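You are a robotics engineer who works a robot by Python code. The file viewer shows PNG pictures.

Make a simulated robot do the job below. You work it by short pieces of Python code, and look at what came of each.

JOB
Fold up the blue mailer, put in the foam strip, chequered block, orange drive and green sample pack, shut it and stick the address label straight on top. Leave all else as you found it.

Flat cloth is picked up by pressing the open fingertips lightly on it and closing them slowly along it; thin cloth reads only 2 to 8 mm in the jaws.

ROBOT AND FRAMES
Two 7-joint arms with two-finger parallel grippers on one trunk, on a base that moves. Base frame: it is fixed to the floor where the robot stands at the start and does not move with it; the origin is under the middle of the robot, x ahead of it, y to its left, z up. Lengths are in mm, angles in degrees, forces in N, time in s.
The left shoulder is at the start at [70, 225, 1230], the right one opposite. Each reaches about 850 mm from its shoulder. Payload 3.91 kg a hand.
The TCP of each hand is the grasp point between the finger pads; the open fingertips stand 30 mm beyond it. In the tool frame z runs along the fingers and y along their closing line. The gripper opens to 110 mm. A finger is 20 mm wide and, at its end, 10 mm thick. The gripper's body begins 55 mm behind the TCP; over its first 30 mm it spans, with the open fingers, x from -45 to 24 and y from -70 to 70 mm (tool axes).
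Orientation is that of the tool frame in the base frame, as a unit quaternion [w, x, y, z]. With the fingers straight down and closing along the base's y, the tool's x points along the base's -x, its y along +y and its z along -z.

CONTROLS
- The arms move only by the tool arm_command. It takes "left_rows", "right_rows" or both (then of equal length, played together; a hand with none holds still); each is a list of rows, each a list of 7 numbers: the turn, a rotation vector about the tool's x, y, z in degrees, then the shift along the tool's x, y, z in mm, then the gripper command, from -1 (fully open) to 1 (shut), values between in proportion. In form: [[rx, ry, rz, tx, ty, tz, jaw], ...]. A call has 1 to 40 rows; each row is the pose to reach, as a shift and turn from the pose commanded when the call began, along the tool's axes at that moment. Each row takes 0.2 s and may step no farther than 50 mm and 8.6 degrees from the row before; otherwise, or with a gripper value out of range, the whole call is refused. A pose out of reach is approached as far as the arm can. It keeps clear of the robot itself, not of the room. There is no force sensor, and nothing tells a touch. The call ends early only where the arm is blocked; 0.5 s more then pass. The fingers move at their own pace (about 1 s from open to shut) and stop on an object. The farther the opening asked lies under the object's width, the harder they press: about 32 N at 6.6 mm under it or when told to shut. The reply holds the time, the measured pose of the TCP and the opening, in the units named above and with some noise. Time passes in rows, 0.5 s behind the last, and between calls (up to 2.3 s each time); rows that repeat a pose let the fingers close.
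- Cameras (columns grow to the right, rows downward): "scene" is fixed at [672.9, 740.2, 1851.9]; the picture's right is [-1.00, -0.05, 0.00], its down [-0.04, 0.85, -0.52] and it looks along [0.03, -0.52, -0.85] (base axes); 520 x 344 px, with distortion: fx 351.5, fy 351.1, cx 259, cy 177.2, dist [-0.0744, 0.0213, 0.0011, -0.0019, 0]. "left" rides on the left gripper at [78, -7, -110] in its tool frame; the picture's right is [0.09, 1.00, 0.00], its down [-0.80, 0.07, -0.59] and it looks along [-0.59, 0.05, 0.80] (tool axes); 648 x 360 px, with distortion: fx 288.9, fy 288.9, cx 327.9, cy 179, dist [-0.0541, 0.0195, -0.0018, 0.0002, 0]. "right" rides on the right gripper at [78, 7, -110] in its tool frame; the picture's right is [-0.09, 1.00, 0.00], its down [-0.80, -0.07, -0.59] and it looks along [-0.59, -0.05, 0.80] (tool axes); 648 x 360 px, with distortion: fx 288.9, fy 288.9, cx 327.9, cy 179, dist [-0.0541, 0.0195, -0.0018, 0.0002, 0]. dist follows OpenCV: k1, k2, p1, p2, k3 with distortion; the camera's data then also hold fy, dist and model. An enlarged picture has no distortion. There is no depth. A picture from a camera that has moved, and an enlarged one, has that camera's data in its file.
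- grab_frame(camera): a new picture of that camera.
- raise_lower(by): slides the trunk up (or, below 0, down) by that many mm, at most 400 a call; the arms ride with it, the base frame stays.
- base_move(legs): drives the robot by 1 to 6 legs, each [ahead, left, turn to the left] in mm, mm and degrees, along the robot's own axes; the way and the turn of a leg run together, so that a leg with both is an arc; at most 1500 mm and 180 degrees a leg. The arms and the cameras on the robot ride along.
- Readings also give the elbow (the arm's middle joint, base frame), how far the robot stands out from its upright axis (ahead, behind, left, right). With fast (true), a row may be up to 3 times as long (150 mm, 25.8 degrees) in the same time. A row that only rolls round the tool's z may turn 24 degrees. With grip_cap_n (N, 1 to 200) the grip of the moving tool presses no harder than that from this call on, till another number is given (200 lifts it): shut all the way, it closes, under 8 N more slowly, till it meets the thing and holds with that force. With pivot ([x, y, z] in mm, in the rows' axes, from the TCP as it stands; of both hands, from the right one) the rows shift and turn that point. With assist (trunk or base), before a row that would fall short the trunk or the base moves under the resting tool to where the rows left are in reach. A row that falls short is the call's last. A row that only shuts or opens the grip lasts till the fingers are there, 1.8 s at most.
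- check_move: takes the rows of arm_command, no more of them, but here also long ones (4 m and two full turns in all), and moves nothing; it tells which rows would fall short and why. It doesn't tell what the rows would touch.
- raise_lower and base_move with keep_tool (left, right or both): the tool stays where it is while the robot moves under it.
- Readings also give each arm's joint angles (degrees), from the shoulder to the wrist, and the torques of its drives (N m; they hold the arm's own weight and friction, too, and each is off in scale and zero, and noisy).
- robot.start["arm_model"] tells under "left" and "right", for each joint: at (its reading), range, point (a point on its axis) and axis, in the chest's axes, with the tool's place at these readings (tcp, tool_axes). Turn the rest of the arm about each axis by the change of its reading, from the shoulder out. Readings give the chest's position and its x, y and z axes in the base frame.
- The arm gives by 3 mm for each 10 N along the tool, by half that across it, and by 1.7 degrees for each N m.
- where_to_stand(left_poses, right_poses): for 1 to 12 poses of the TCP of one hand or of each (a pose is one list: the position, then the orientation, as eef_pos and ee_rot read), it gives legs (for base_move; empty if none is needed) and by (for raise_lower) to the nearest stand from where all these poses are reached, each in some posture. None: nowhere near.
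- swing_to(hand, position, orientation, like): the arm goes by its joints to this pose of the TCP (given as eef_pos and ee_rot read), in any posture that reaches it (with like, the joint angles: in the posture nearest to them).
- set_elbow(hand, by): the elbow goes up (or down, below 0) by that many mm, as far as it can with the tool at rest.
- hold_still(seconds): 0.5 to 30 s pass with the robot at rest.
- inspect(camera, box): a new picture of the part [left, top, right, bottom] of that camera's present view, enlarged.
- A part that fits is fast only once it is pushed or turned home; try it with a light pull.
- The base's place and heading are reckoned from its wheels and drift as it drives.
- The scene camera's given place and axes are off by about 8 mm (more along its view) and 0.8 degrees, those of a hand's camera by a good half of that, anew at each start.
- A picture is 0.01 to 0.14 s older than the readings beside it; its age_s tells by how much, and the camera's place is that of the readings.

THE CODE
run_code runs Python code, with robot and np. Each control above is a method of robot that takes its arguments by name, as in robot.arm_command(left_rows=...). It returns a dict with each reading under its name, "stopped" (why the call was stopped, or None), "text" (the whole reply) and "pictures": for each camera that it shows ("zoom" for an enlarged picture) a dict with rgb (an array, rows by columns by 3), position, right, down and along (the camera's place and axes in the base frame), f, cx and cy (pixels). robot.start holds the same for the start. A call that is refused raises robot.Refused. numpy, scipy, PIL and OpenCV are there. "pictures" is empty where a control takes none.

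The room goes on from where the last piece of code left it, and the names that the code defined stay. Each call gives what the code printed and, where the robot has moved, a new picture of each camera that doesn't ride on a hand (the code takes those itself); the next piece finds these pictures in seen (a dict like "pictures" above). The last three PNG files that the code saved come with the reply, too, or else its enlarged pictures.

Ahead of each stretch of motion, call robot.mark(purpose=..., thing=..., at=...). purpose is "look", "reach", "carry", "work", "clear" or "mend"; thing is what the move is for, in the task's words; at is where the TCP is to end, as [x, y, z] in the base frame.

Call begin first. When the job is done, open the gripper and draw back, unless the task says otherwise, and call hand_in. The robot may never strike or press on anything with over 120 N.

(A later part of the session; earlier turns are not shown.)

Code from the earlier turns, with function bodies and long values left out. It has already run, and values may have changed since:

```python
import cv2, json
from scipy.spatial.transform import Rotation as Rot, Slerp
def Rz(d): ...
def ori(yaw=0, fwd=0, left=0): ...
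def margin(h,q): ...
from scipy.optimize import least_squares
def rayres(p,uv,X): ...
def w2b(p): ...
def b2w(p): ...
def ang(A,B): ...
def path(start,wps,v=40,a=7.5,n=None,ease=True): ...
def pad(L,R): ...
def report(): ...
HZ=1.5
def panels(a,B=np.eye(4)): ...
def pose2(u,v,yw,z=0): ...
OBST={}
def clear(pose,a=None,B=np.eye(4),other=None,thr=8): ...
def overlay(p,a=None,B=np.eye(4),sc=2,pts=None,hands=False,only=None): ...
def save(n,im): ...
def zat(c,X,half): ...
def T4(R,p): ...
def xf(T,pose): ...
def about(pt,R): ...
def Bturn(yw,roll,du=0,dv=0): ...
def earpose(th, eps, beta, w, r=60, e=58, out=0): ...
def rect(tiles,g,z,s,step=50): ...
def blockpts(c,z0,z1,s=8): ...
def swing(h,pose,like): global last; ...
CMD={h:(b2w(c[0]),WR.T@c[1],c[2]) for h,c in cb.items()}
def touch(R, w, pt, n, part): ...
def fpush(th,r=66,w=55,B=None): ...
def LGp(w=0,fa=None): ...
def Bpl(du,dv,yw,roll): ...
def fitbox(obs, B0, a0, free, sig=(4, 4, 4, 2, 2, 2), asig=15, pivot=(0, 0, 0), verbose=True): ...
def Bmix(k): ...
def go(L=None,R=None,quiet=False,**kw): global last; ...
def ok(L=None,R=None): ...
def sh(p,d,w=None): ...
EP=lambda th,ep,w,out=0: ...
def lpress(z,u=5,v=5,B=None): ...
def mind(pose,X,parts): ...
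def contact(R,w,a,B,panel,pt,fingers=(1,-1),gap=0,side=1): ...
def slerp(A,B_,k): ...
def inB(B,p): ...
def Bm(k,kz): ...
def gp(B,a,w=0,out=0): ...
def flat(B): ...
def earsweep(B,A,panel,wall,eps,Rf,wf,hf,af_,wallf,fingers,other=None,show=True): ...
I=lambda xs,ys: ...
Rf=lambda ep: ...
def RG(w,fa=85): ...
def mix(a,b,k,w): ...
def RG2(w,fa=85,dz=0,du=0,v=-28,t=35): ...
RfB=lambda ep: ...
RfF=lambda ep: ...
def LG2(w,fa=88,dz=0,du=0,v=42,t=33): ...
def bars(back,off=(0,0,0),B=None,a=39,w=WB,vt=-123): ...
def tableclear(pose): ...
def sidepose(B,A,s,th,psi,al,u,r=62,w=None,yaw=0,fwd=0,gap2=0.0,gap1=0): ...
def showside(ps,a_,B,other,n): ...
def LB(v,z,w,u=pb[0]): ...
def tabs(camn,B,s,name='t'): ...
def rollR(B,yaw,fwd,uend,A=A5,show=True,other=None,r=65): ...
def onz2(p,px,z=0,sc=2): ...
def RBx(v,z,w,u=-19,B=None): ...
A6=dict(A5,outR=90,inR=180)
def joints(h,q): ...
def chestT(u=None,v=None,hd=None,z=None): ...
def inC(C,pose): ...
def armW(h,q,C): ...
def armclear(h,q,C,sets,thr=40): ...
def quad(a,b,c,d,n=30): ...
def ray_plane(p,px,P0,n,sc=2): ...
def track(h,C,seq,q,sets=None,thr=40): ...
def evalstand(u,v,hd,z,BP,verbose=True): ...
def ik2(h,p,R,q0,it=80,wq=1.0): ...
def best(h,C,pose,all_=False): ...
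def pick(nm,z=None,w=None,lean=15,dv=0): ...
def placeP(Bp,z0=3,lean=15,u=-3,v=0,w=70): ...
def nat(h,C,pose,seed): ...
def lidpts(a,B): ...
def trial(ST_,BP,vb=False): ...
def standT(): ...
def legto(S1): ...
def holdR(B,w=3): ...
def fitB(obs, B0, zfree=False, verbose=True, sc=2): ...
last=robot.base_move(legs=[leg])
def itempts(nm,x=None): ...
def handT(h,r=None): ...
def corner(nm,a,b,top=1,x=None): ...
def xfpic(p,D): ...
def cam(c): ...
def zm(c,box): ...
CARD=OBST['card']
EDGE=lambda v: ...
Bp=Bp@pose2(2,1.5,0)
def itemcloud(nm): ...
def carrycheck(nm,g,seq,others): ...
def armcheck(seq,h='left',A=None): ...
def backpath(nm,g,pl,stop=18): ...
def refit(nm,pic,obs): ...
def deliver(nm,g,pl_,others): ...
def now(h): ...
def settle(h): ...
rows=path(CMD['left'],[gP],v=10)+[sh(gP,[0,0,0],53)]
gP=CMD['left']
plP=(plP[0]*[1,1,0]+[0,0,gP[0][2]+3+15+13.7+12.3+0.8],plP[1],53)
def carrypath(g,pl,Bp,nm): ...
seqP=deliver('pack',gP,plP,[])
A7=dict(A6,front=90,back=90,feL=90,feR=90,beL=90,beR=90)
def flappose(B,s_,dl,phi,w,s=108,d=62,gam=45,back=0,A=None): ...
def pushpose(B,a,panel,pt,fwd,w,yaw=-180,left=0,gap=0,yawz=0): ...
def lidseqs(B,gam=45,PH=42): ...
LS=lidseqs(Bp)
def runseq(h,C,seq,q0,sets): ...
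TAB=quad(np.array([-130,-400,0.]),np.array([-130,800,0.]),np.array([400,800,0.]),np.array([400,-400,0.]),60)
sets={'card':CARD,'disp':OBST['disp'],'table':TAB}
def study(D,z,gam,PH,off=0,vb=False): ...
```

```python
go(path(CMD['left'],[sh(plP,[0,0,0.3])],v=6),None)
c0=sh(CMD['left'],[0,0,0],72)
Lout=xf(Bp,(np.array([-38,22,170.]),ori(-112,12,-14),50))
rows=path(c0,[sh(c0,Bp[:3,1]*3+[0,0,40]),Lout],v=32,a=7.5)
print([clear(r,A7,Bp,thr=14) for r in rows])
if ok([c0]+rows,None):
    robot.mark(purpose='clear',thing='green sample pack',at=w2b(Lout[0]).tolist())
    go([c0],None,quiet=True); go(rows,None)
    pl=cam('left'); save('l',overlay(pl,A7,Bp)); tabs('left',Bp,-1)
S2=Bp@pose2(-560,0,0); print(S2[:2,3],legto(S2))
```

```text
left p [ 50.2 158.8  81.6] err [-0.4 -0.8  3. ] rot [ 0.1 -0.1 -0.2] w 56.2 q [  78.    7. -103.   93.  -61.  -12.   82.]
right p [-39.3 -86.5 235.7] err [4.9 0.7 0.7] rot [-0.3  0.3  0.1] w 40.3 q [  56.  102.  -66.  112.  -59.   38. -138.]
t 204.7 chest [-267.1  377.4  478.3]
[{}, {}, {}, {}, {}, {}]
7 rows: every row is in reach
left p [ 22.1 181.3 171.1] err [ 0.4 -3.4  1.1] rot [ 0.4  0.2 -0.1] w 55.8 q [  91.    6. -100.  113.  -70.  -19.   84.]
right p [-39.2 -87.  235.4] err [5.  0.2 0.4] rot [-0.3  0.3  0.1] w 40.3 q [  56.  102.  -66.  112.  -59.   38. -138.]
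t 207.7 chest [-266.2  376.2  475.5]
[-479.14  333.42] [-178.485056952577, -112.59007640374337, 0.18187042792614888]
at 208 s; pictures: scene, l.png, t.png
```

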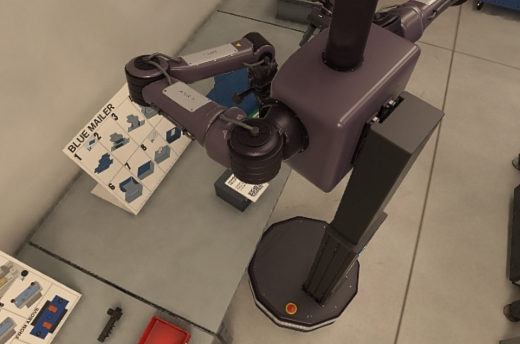

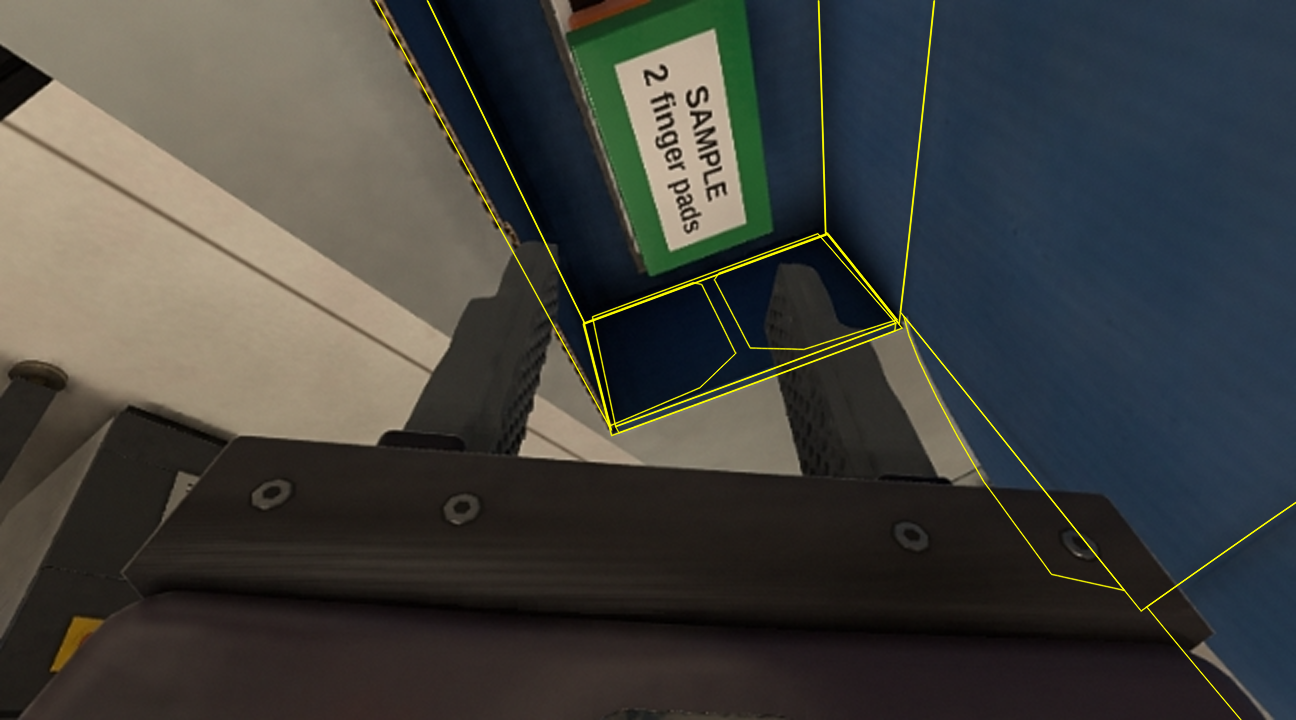

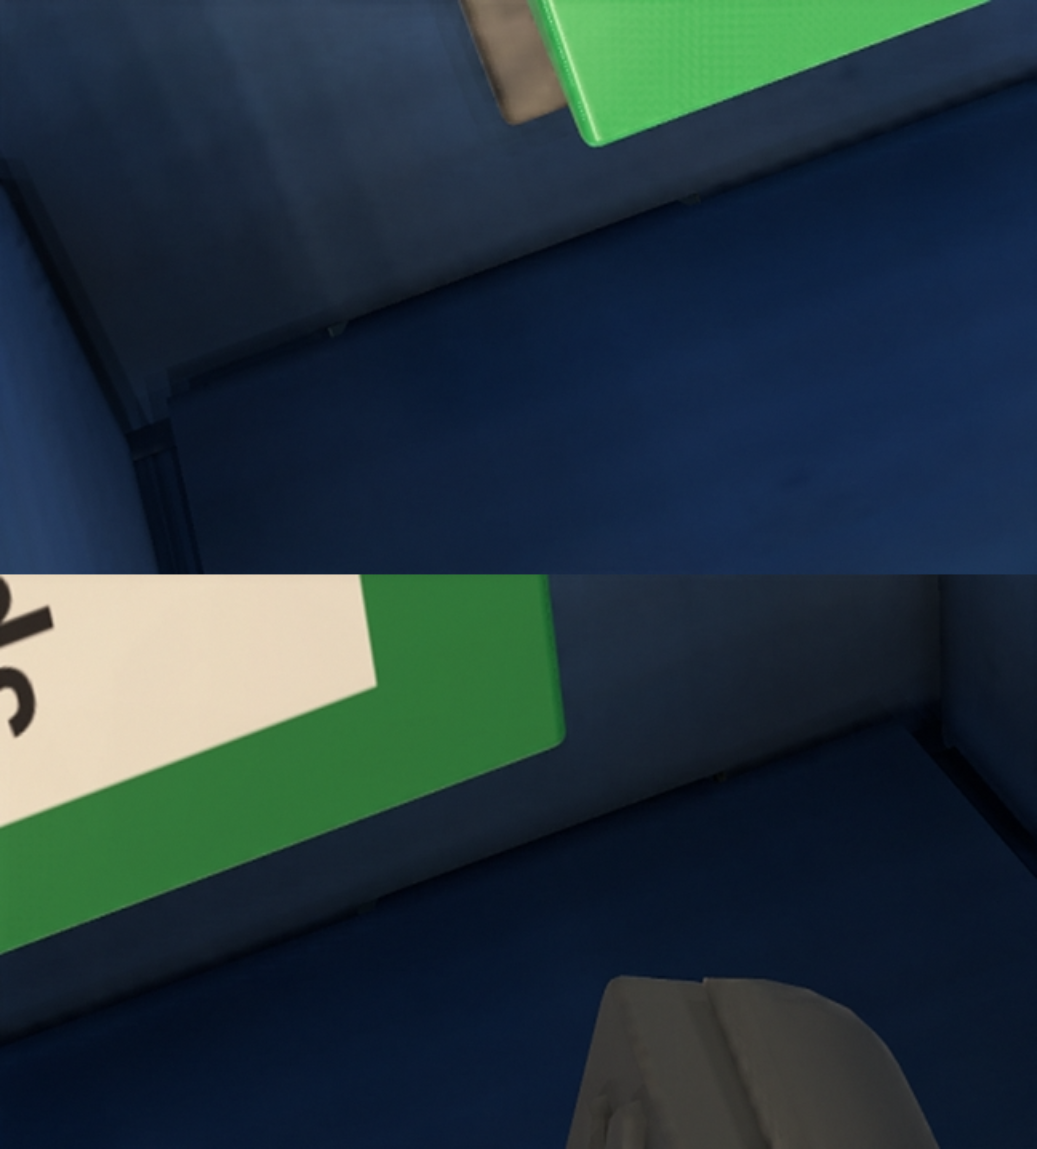

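```python
settle('left'); settle('right')
def nowT(h): p,R=now(h); return T4(R,p)
T0={h:nowT(h) for h in('left','right')}; S0_=standT()
leg=legto(S2); leg[2]=0.0
robot.mark(purpose='reach',thing='blue mailer: lid',at=w2b(CMD['left'][0]+S2[:3,3]-S0_[:3,3]).tolist())
last=robot.base_move(legs=[leg]); print(last['stopped'],last['robot x, y, heading'],standT()[:2,3].round(1))
for h in('left','right'):
    Th=nowT(h)@np.linalg.inv(T0[h]); Th=pose2(0,0,np.degrees(np.arctan2(Th[1,0],Th[0,0]))); 
    CMD[h]=(now(h)[0],Th[:3,:3]@CMD[h][1],CMD[h][2])
report()
zs=zat('scene',Bp[:3,3]+[0,0,130],95); save('o',overlay(zs,A7,Bp))
pl=cam('left'); save('l',overlay(pl,A7,Bp)); pr=cam('right'); save('r',overlay(pr,A7,Bp))
```

```text
left settled [ 19.5 182.2 170. ] err [-2.2 -2.5  0. ]
right settled [-39.7 -88.3 235.7] err [ 4.5 -1.1  0.7]
None [301.9, 253.7, -37.7] [-470.8  332.3]
left p [-180.1  132.9  171.1] err [2.1 1.1 1.1] rot [ 0.5  0.1 -0.1] w 50.6 q [  91.    6. -100.  113.  -70.  -19.   84.]
right p [-240.8 -136.5  235. ] err [-0.2 -0.4 -0.3] rot [-0.3  0.3  0.1] w 40.3 q [  56.  102.  -66.  112.  -59.   38. -138.]
t 209.9 chest [-468.4  326.8  476. ]
at 210 s; pictures: scene, o.png, l.png, r.png
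```

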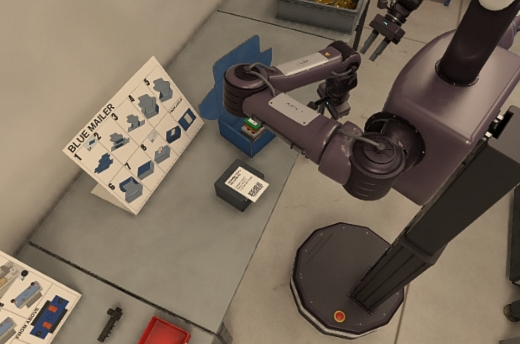

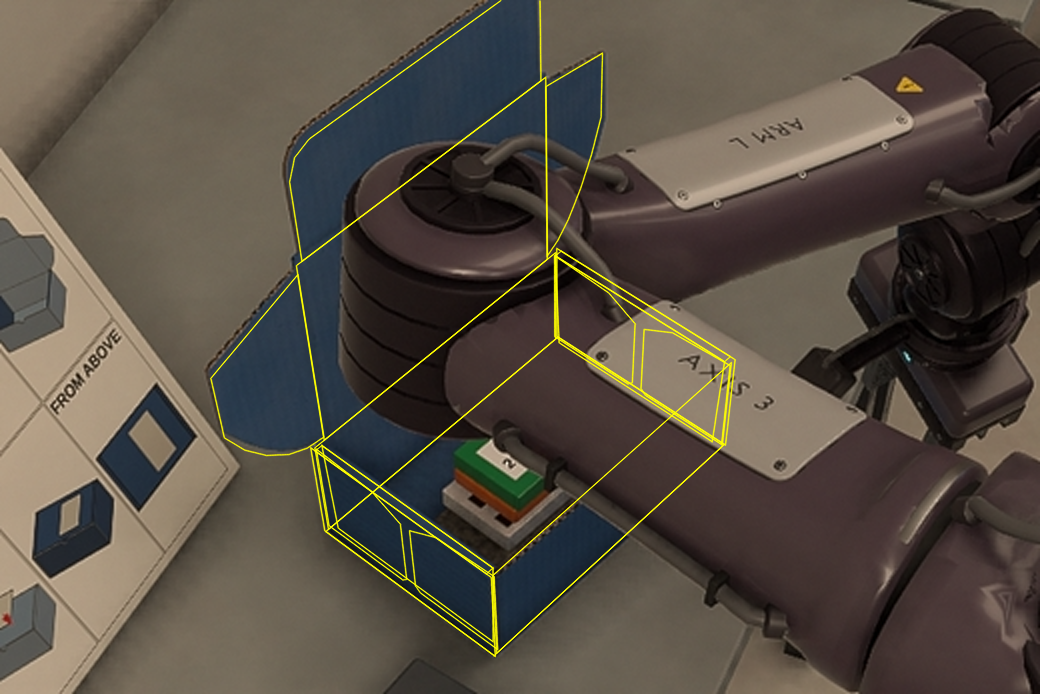

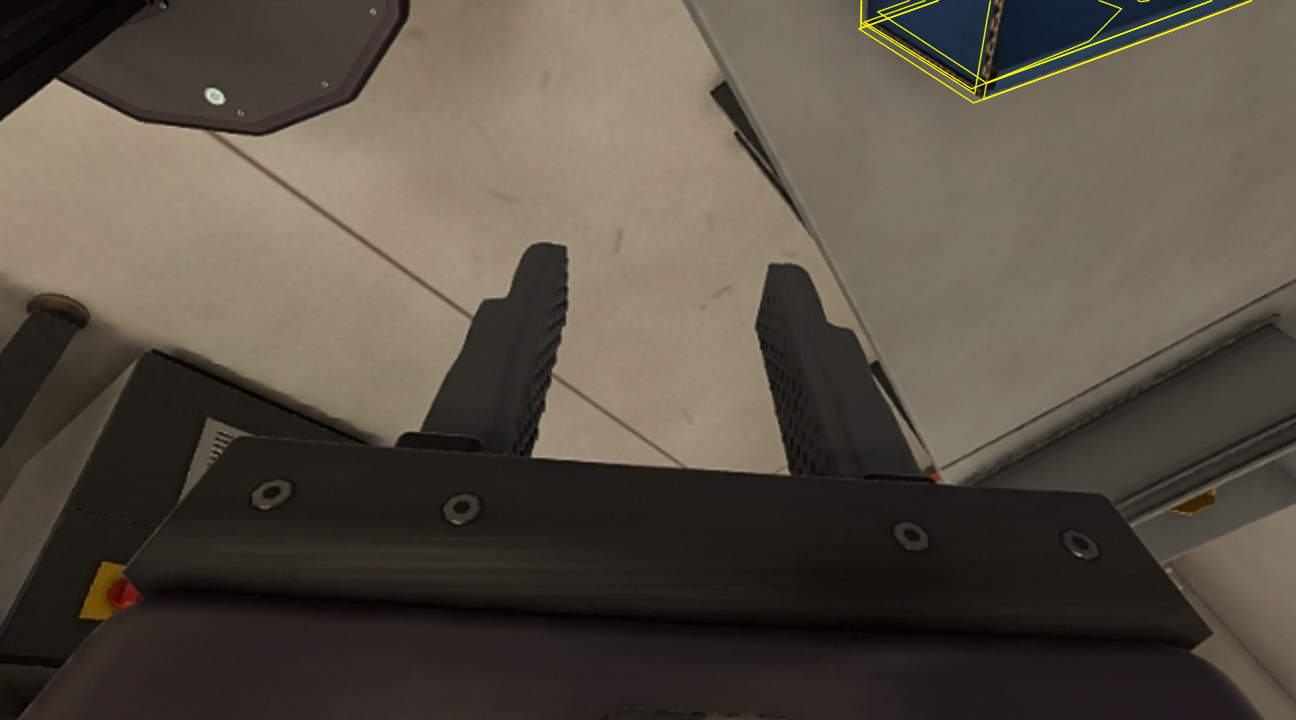

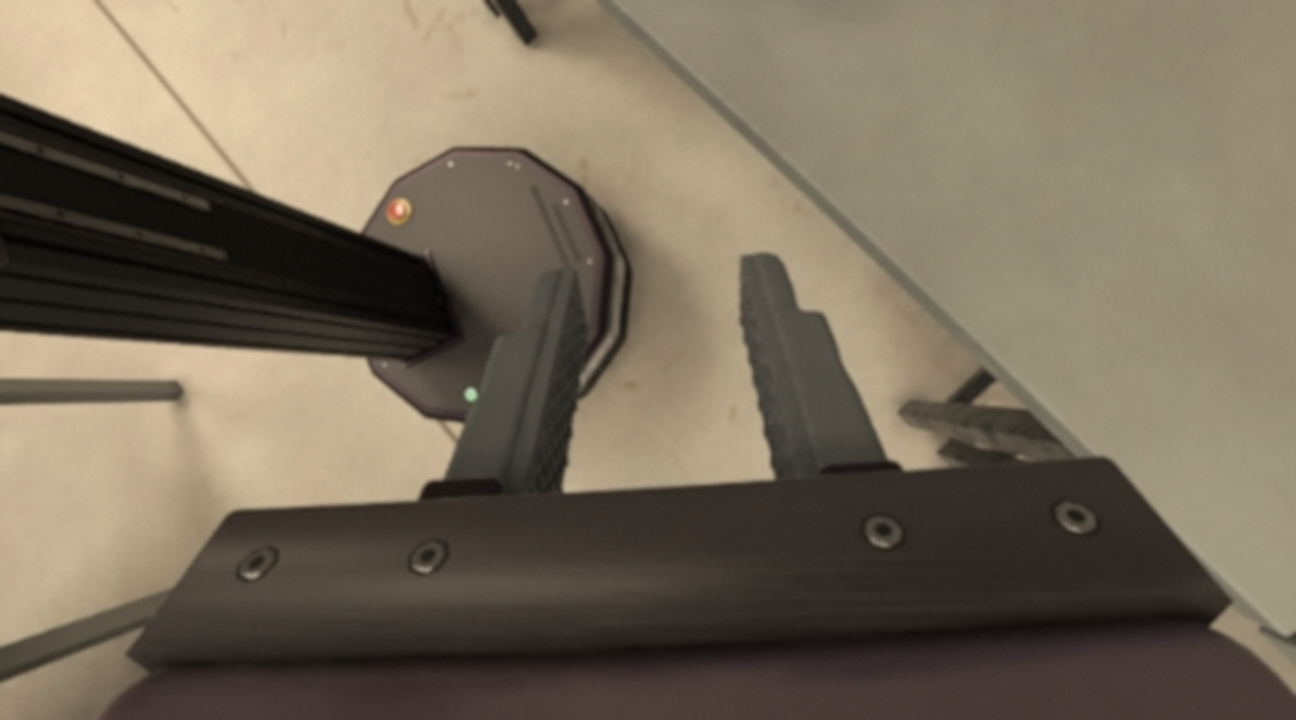

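```python
GAM=42; PH=40
def fp(B,s_,dl,phi,w,back=0): return flappose(B,s_,dl,phi,w,s=110,d=66,gam=GAM,back=back)
preL=fp(Bp,1,0,-1.5,34,72); preR=fp(Bp,-1,-12,-1.5,34,72)
L0,R0=CMD['left'],CMD['right']
def bp(x): return (Bp@np.r_[x,1.])[:3]
Lrows=path(L0,[(bp([-160,60,195]),slerp(L0[1],preL[1],0.33),45),(bp([-60,200,240]),slerp(L0[1],preL[1],0.7),38),preL],v=40,a=7.8)
Rrows=path(R0,[(bp([-60,-290,250]),slerp(R0[1],preR[1],0.6),36),preR],v=22,a=7)
print(len(Lrows),len(Rrows),ang(L0[1],preL[1]),np.degrees(Rot.from_matrix(L0[1].T@preL[1]).as_rotvec()).round())
Lr,Rr=pad(Lrows,Rrows)
for l,r in zip(Lr,Rr):
    c=clear(l,A7,Bp,other=r,thr=25); c2=clear(r,A7,Bp,thr=25)
    if c or c2: print(inB(Bp,l[0]),c,c2)
def foldseq(B,phi0=-1.5,dL=0,dR=-12):
    n=13; L=[fp(B,1,d,phi0*(1-t),5.5) for d,t in zip(np.linspace(dL,93,n+1)[1:],np.linspace(0,1,n))]; R=[fp(B,-1,d,phi0*(1-t),5.5) for d,t in zip(np.linspace(dR,93,n+1)[1:],np.linspace(0,1,n))]
    return L,R
fL,fR=foldseq(Bp); dL=[fp(Bp,1,93,p,0) for p in np.linspace(5,PH,8)]; dR=[fp(Bp,-1,93,p,0) for p in np.linspace(5,PH,8)]
ok(Lr,Rr)
def okmulti(L,R,step=2): return ok(L[::step]+[L[-1]],R[::step]+[R[-1]])
ok(Lr[::3]+[Lr[-1],fp(Bp,1,0,-1.5,34)]+fL+dL,Rr[::3]+[Rr[-1],fp(Bp,-1,-12,-1.5,34)]+fR+dR)
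zd=zat('scene',np.array([-20,425,60.]),43); save('d',cv2.resize(zd['rgb'],None,fx=2,fy=2,interpolation=cv2.INTER_CUBIC))
```

```text
21 16 155.17730274370672 [-41. -10. 149.]
21 rows: every row is in reach
30 rows: every row is in reach
at 210 s; pictures: scene, d.png
```

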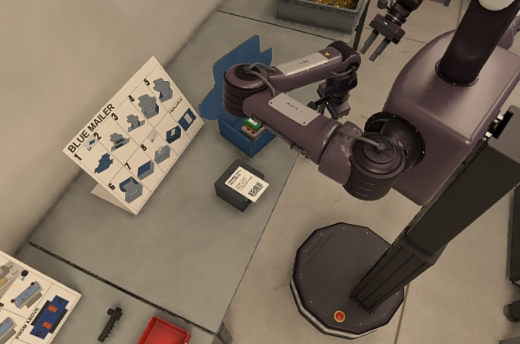

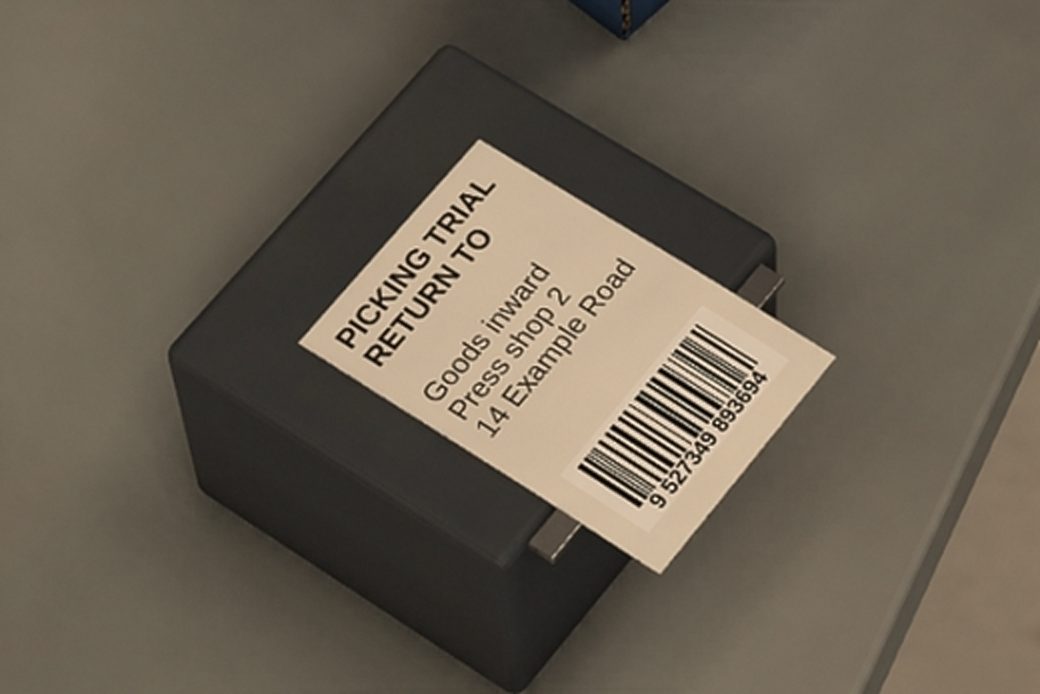

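```python
robot.mark(purpose='reach',thing='blue mailer: dust flaps',at=w2b(preL[0]).tolist())
go(Lr,Rr); settle('left'); settle('right')
A8=dict(A7,lid=-1.5)
pl=cam('left'); save('l',overlay(pl,A8,Bp)); pr=cam('right'); save('r',overlay(pr,A8,Bp))
zs=zat('scene',Bp[:3,3]+[0,0,130],95); save('o',overlay(zs,A8,Bp))
```

```text
left p [202.1 335.1 249.1] err [2.7 0.3 1.1] rot [ 0.3 -0.  -0.1] w 34.7 q [ 106.   36. -129.   60.  -38.   62. -133.]
right p [ 78.5 -88.6 245.6] err [-0.1  1.4 -1.7] rot [-0.   0.6 -0.1] w 34.5 q [  96.   16. -140.   25.  -51.   87. -156.]
t 215.7 chest [-465.   330.4  476.8]
left settled [200.5 334.1 248.8] err [ 1.1 -0.6  0.9]
right settled [ 78.1 -88.7 246.5] err [-0.5  1.2 -0.8]
at 216 s; pictures: scene, l.png, r.png, o.png
```

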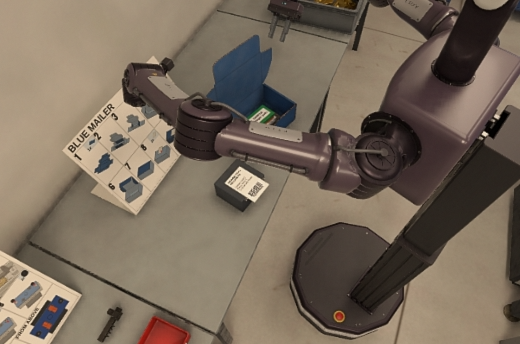

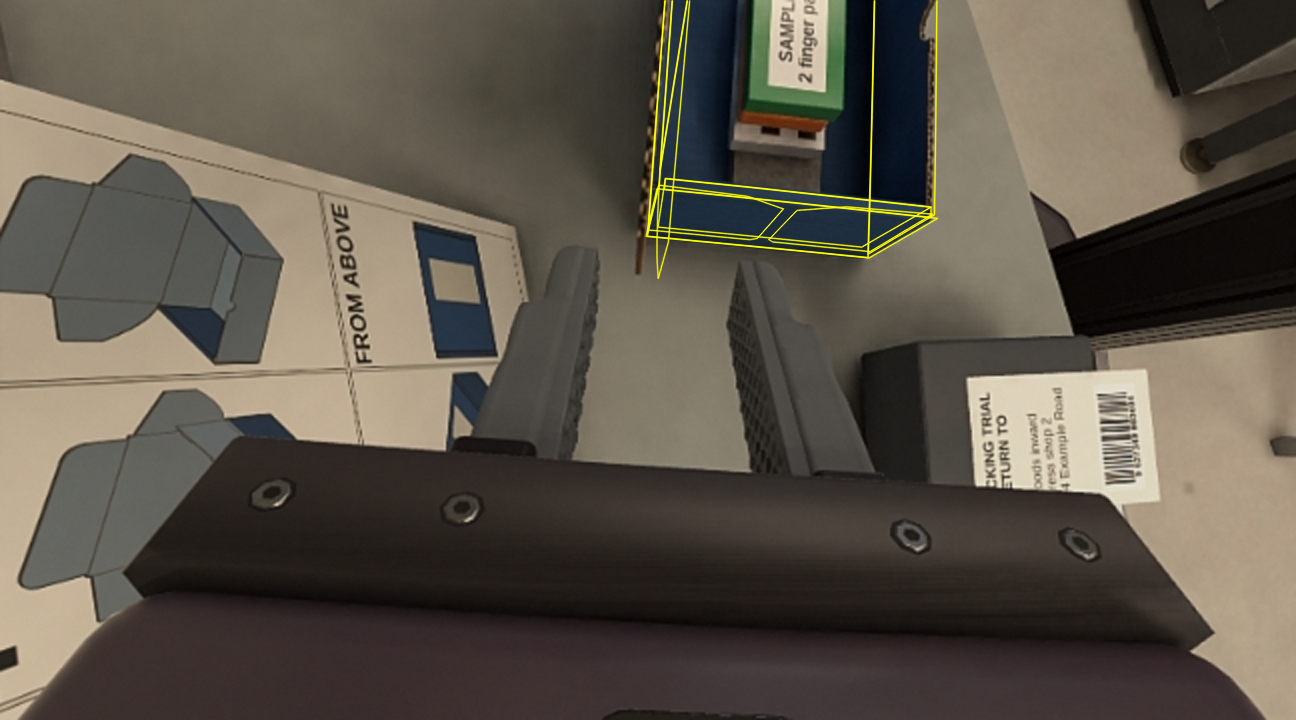

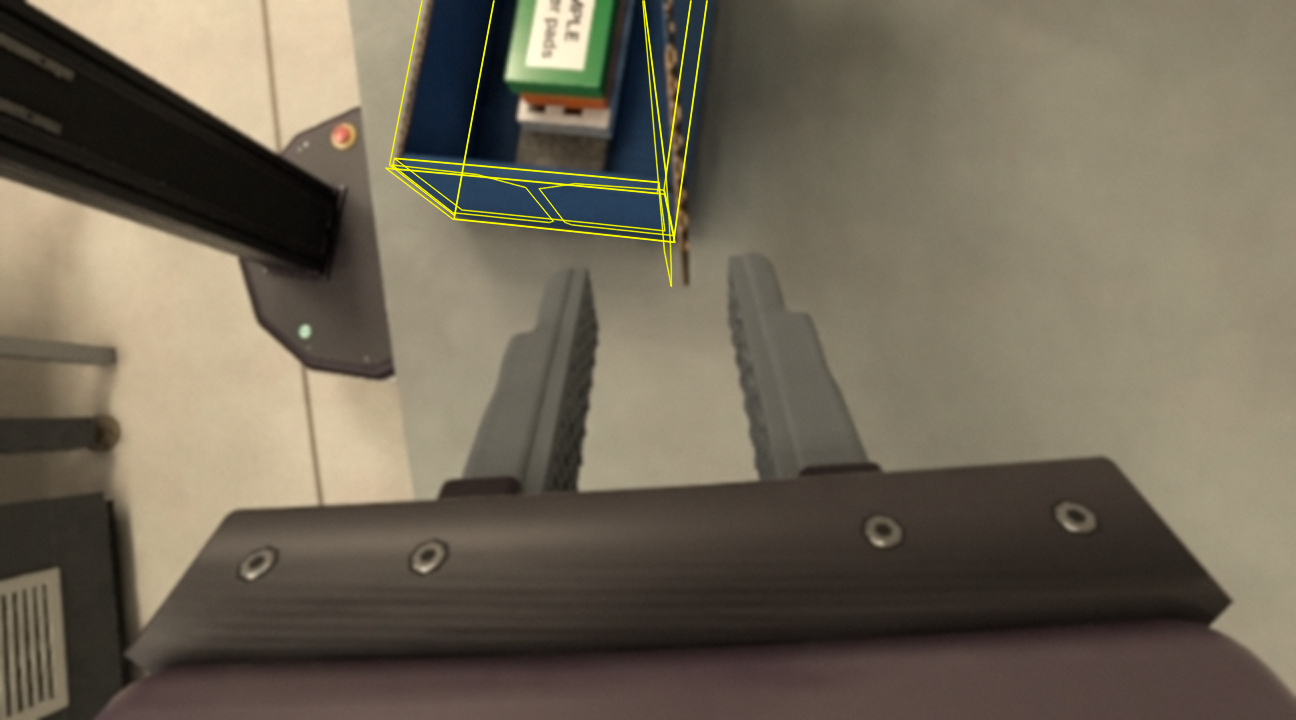

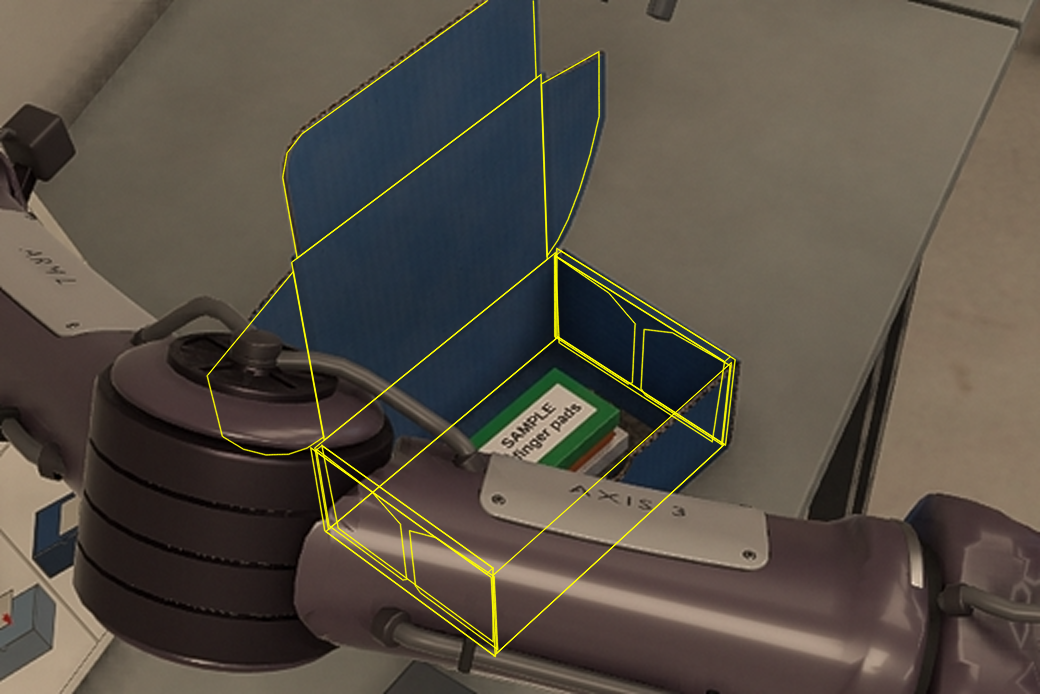

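```python
zl=zm('left',[250,0,520,150]); zr=zm('right',[160,0,430,150])
save('l',cv2.resize(zl['rgb'],None,fx=2,fy=2,interpolation=cv2.INTER_CUBIC)); save('r',cv2.resize(zr['rgb'],None,fx=2,fy=2,interpolation=cv2.INTER_CUBIC))
zlab=zm('left',[420,160,600,260]); save('d',cv2.resize(zlab['rgb'],None,fx=2,fy=2,interpolation=cv2.INTER_CUBIC))
```

```text
at 216 s; pictures: l.png, r.png, d.png
```

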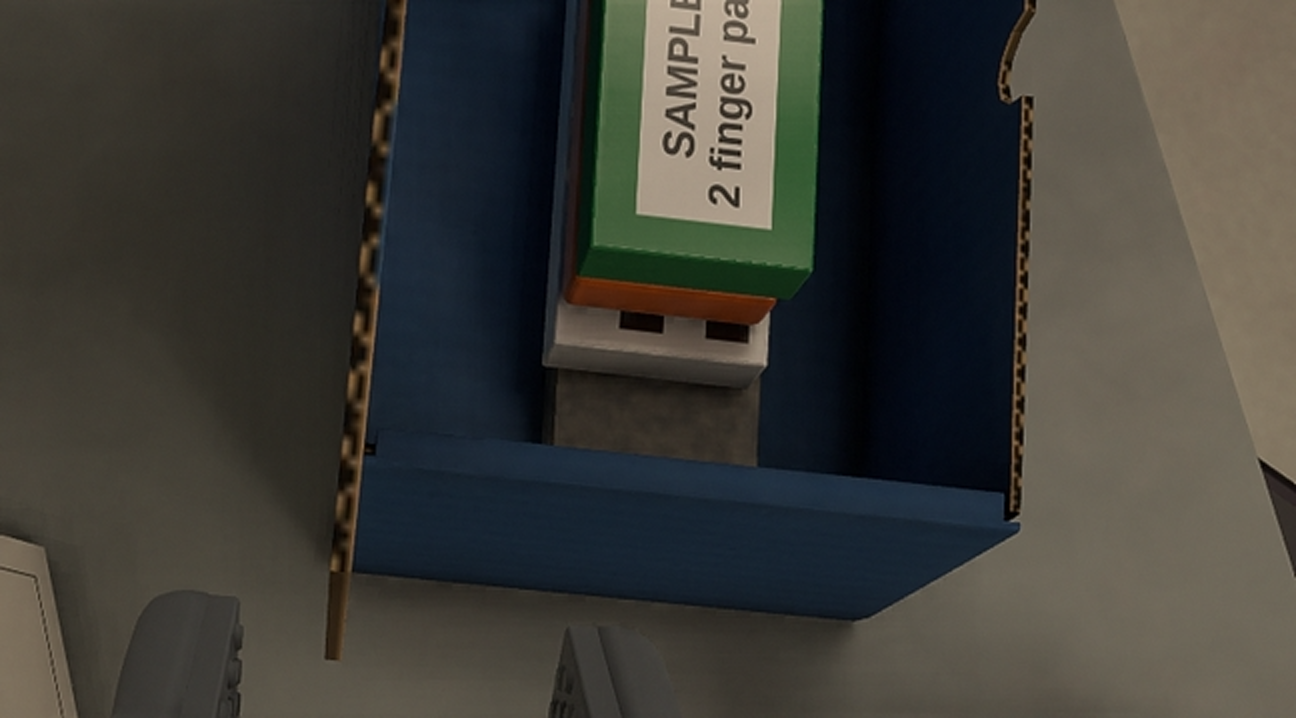

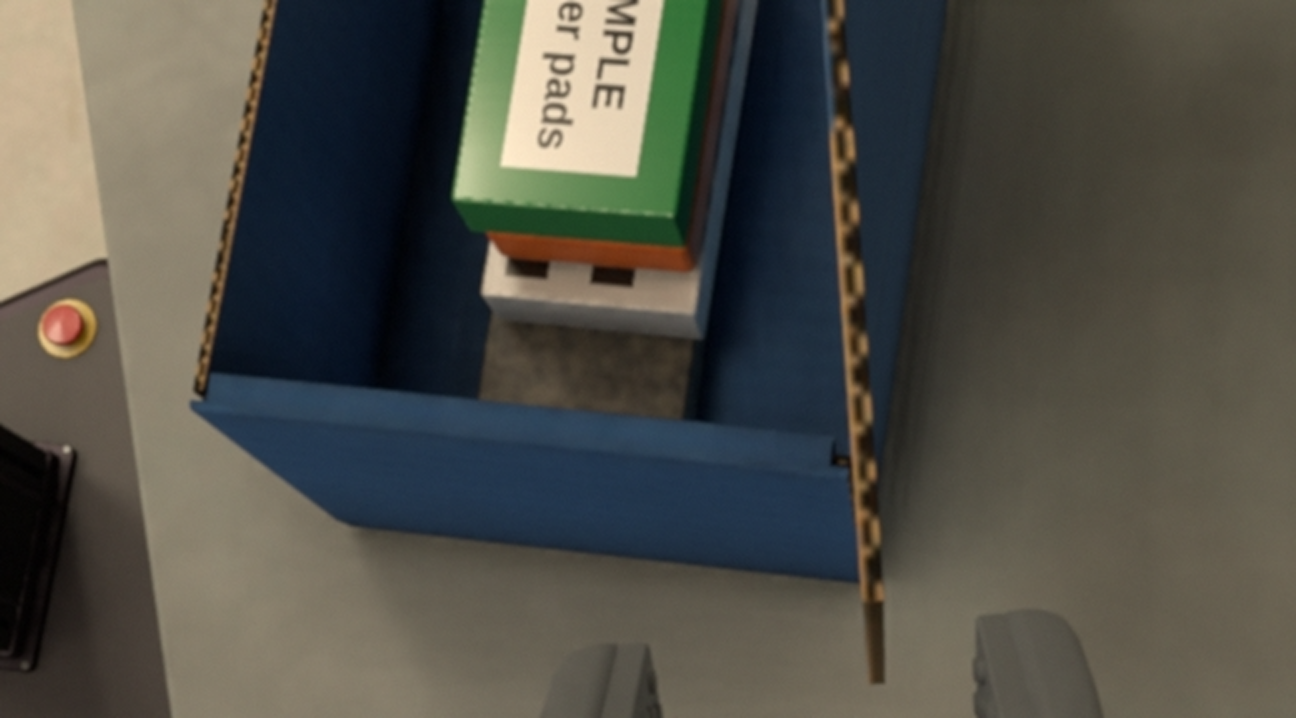

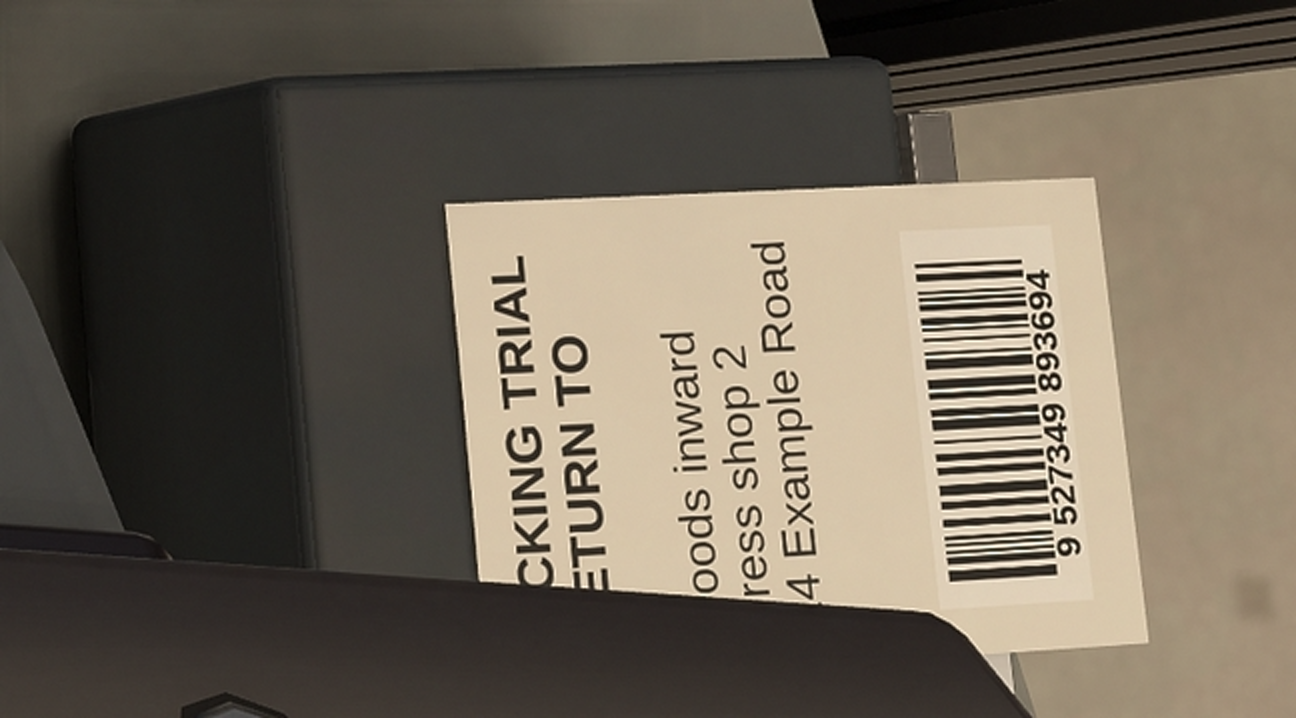

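```python
def fit2(obs,B0,a0,free,lines=()):
    # obs: (pic,px,panel,(u,v,z)); lines: (pic,px,panel,P0,P1)
    nf=len(free)
    def mk(x):
        a=dict(a0); a.update({k:a0.get(k,0)+d for k,d in zip(free,x[3:3+nf])}); return B0@pose2(*x[:3]),a
    def f(x):
        Bn,a=mk(x); T=panels(a,Bn)[0]; out=[]
        for p,uv,k,P in obs: out.append(rayres(p,(np.array(uv)+0.5)/2-0.5,w2b((T[k]@np.r_[P,1])[:3])))
        for (p,uv,k,P0,P1),t in zip(lines,x[3+nf:]): out.append(rayres(p,(np.array(uv)+0.5)/2-0.5,w2b((T[k]@np.r_[np.array(P0)*(0.5-t)+np.array(P1)*(0.5+t),1])[:3])))
        return np.r_[np.concatenate(out),x[:3]/30,x[3:3+nf]/30]
    s=least_squares(f,np.zeros(3+nf+len(lines))); Bn,a=mk(s.x)
    print('dB',s.x[:3].round(1),Bn[:2,3].round(1),round(np.degrees(np.arctan2(Bn[1,0],Bn[0,0])),2),{k:round(float(a[k]),1) for k in free},'res',np.linalg.norm(s.fun[:3*(len(obs)+len(lines))].reshape(-1,3),axis=1).round(1))
    return Bn,a
oL=[(zl,(1019,528),'base',(-78,120,86)),(zl,(863,619),'base',(-78,119.5,0.5)),(zl,(1004,492),'base',(-74,111.5,87)),(zl,(378,429),'base',(74,111.5,87)),(zl,(332,659),'duL',(277,181.5,1.5)),(zl,(340,572),'duL',(226,181.5,1.5))]
oR=[(zr,(191,404),'base',(-78,-120,86)),(zr,(350,525),'base',(-78,-119.5,0.5)),(zr,(210,374),'base',(-74,-111.5,87)),(zr,(832,437),'base',(74,-111.5,87)),(zr,(878,683),'duR',(277,-181.5,1.5)),(zr,(873,601),'duR',(226,-181.5,1.5))]
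lL=[(zl,(397,2),'duL',(277,181.5,1.5),(303,107.5,1.5))]; lR=[(zr,(836,2),'duR',(277,-181.5,1.5),(303,-107.5,1.5))]
BL,aL=fit2(oL,Bp,A8,['lid','duL'],lL); BR,aR=fit2(oR,Bp,A8,['lid','duR'],lR)
B8,A8=fit2(oL+oR,Bp,A8,['lid','duL','duR'],lL+lR)
```

```text
dB [ 2.6 -0.7 -0.4] [ 52.7 149.9] -19.32 {'lid': -2.7, 'duL': -1.9} res [ 0.2  1.4  0.8  1.7 12.3 14.3  0.1]
dB [ 5.   1.9 -0. ] [ 55.8 151.6] -19.0 {'lid': -2.6, 'duR': -11.5} res [ 0.6  0.8  1.   1.6 11.4 13.2  0.4]
dB [4.3 0.6 0.2] [ 54.7 150.7] -18.79 {'lid': -2.6, 'duL': -2.1, 'duR': -11.8} res [ 0.6  2.   0.1  0.3 10.3 16.3  2.   2.2  1.   0.6 10.6 14.   0.1  0.2]
at 216 s; pictures: none, as the robot has not moved
```

```python
oL[4:]=[(zl,(340,572),'duL',(277,181.5,1.5)),(zl,(332,659),'duL',(226,181.5,1.5))]
oR[4:]=[(zr,(873,601),'duR',(277,-181.5,1.5)),(zr,(878,683),'duR',(226,-181.5,1.5))]
A8=dict(A7,lid=-1.5)
BL,aL=fit2(oL,Bp,A8,['lid','duL'],lL); BR,aR=fit2(oR,Bp,A8,['lid','duR'],lR)
B8,A8=fit2(oL+oR,Bp,A8,['lid','duL','duR'],lL+lR)
for n,B_,a_,s_ in(('L',BL,aL,1),('R',BR,aR,-1)):
    print(n,fp(B_,s_,a_['du'+n],a_['lid'],0)[0].round(1),fp(B8,s_,A8['du'+n],A8['lid'],0)[0].round(1),fp(B_,s_,93,40,0)[0].round(1),fp(B8,s_,93,40,0)[0].round(1))
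```

```text
dB [ 3.3 -0.2 -0. ] [ 53.5 150.2] -18.98 {'lid': -2.7, 'duL': -2.2} res [0.3 1.4 0.8 0.9 0.5 0.5 0.2]
dB [ 5.9  1.4 -0.4] [ 56.5 150.9] -19.33 {'lid': -2.3, 'duR': -12.2} res [0.5 0.7 0.9 1.1 0.4 0.5 0.2]
dB [4.4 0.6 0.2] [ 54.8 150.6] -18.77 {'lid': -2.5, 'duL': -2.2, 'duR': -11.8} res [0.6 2.1 0.1 0.4 1.5 1.6 2.  2.2 0.9 0.7 0.4 0.5 0.1 0.3]
L [190.1 286.7 194.3] [190.4 287.7 194.3] [ 45.6 263.  126.4] [ 46.5 263.4 126.4]
R [ 89.5 -43.  193.9] [ 89.6 -43.  193.8] [-19.6  67.3 126.4] [-20.5  66.3 126.4]
at 216 s; pictures: none, as the robot has not moved
```

```python
ph0=A8['lid']
gL=fp(B8,1,A8['duL'],ph0,30); gR=fp(B8,-1,A8['duR'],ph0,30)
aL_=path(CMD['left'],[fp(B8,1,A8['duL'],ph0,32,back=45),gL],v=24); aR_=path(CMD['right'],[fp(B8,-1,A8['duR'],ph0,32,back=45),gR],v=24)
aL_,aR_=pad(aL_,aR_); aL_+=[sh(gL,[0,0,0],5.5)]; aR_+=[sh(gR,[0,0,0],5.5)]
n=15; tt=np.cumsum(np.r_[0.5,np.ones(n-2),0.5]); tt/=tt[-1]
fL=[fp(B8,1,A8['duL']+(93-A8['duL'])*t,ph0*(1-t),5.5) for t in tt]; fR=[fp(B8,-1,A8['duR']+(93-A8['duR'])*t,ph0*(1-t),5.5) for t in tt]
for i in range(0,n,3):
    a_=dict(A8,duL=A8['duL']+(93-A8['duL'])*tt[i],duR=A8['duR']+(93-A8['duR'])*tt[i],lid=ph0*(1-tt[i]))
    print({k:v for k,v in clear(fL[i],a_,B8,other=fR[i],thr=20).items() if 'duL' not in k})
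if ok(aL_+fL,aR_+fR):
    robot.mark(purpose='reach',thing='blue mailer: dust flaps',at=w2b(gL[0]).tolist())
    go(aL_,aR_)
    save('l0',np.vstack([overlay(cam('left'),A8,B8,sc=1.5),overlay(cam('right'),A8,B8,sc=1.5)]))
    robot.mark(purpose='work',thing='blue mailer: fold the dust flaps',at=w2b(fL[-1][0]).tolist())
    go(fL,fR)
    A9=dict(A8,duL=91,duR=91,lid=0)
    save('l',overlay(cam('left'),A9,B8)); save('r',overlay(cam('right'),A9,B8))
```

```text
{}
{}
{}
{}
{}
21 rows: every row is in reach
left p [192.  286.9 195.6] err [ 1.6 -0.8  1.3] rot [ 0.4  0.1 -0.3] w 5.4 q [  97.   30. -127.   54.  -34.   60. -131.]
right p [ 88.7 -41.6 192. ] err [-0.9  1.3 -1.8] rot [-0.1  0.6  0.2] w 4.7 q [  92.   16. -133.   32.  -42.   77. -146.]
t 217.9 chest [-463.3  329.7  477.4]
left p [ 98.9 245.6 195.2] err [ 0.1 -0.   0.7] rot [0.5 0.3 0.1] w 5.2 q [  89.   34. -102.  106.  -65.  -44.  -21.]
right p [ 28.8  49.7 193.4] err [-3.   1.2 -1.1] rot [-0.1  0.5  0.2] w 5.2 q [ 75.  36. -84. 105. -70. -52. -30.]
t 221.9 chest [-464.8  330.9  476.9]
at 222 s; pictures: scene, l0.png, l.png, r.png
```

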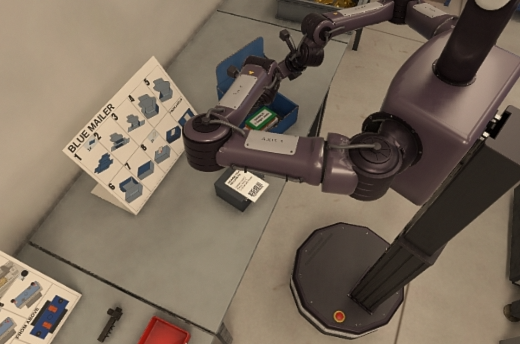

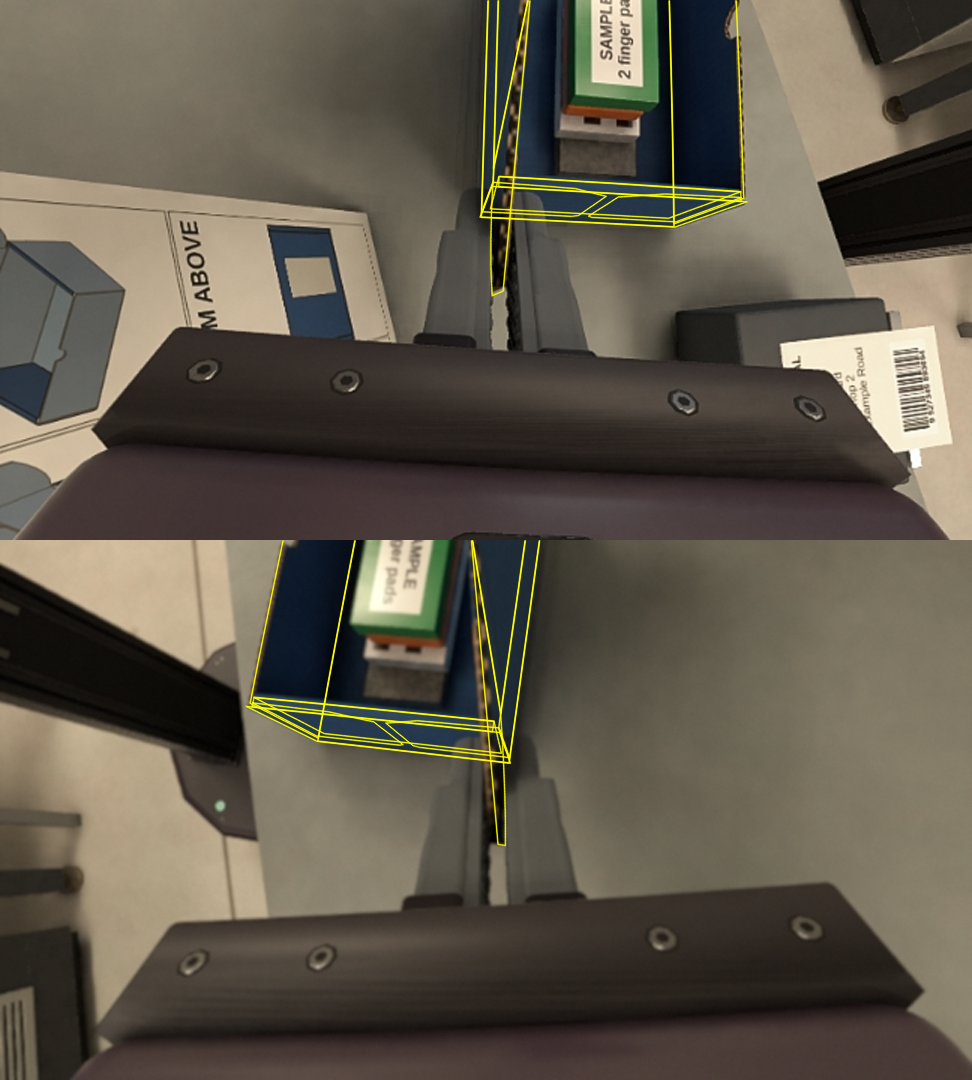

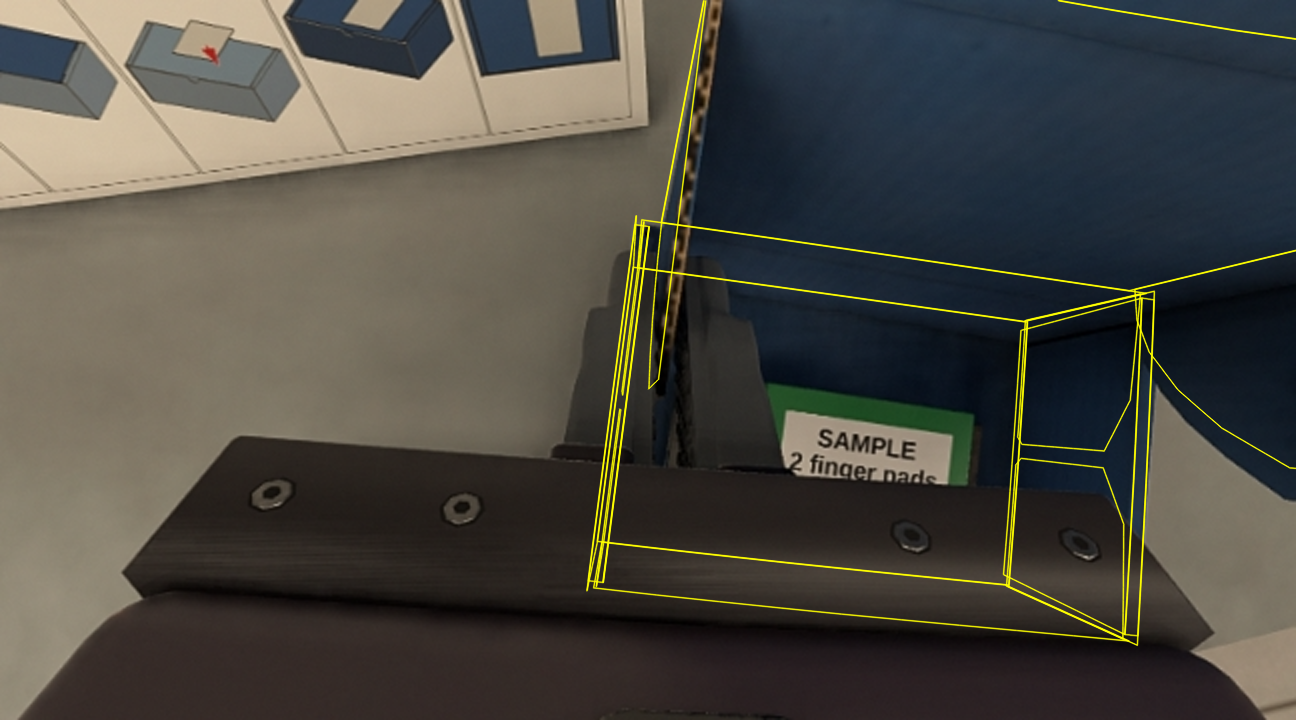

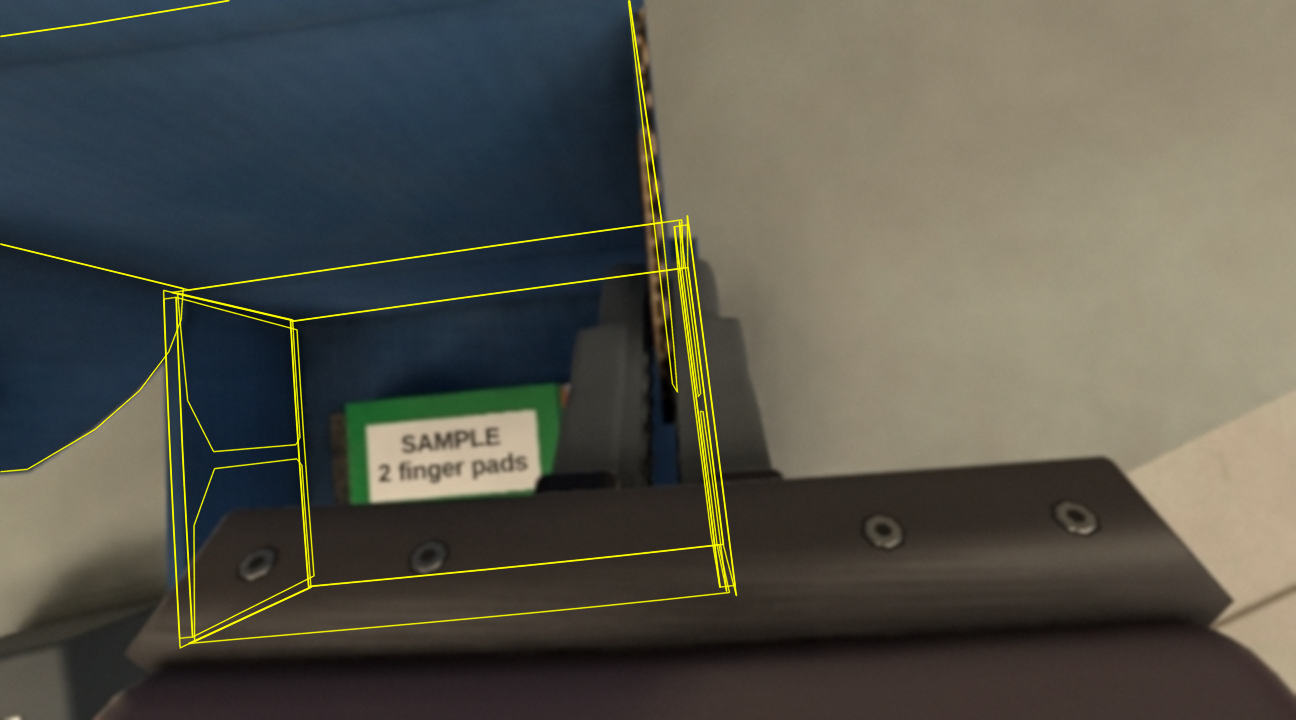

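```python
zl=zm('left',[300,0,648,260]); zr=zm('right',[0,0,348,260]); print(zl['rgb'].shape,zr['rgb'].shape)
def bright(p,g=0.6): q=dict(p); q['rgb']=(255*(p['rgb']/255.)**g).astype(np.uint8); return q
B9=B8@pose2(-10,0,0)
save('l',overlay(bright(zl),A9,B9)); save('r',overlay(bright(zr),A9,B9))
zs=zat('scene',B8[:3,3]+[0,0,130],95); save('o',overlay(zs,A9,B9))
```

```text
(359, 648, 3) (359, 648, 3)
at 222 s; pictures: l.png, r.png, o.png
```

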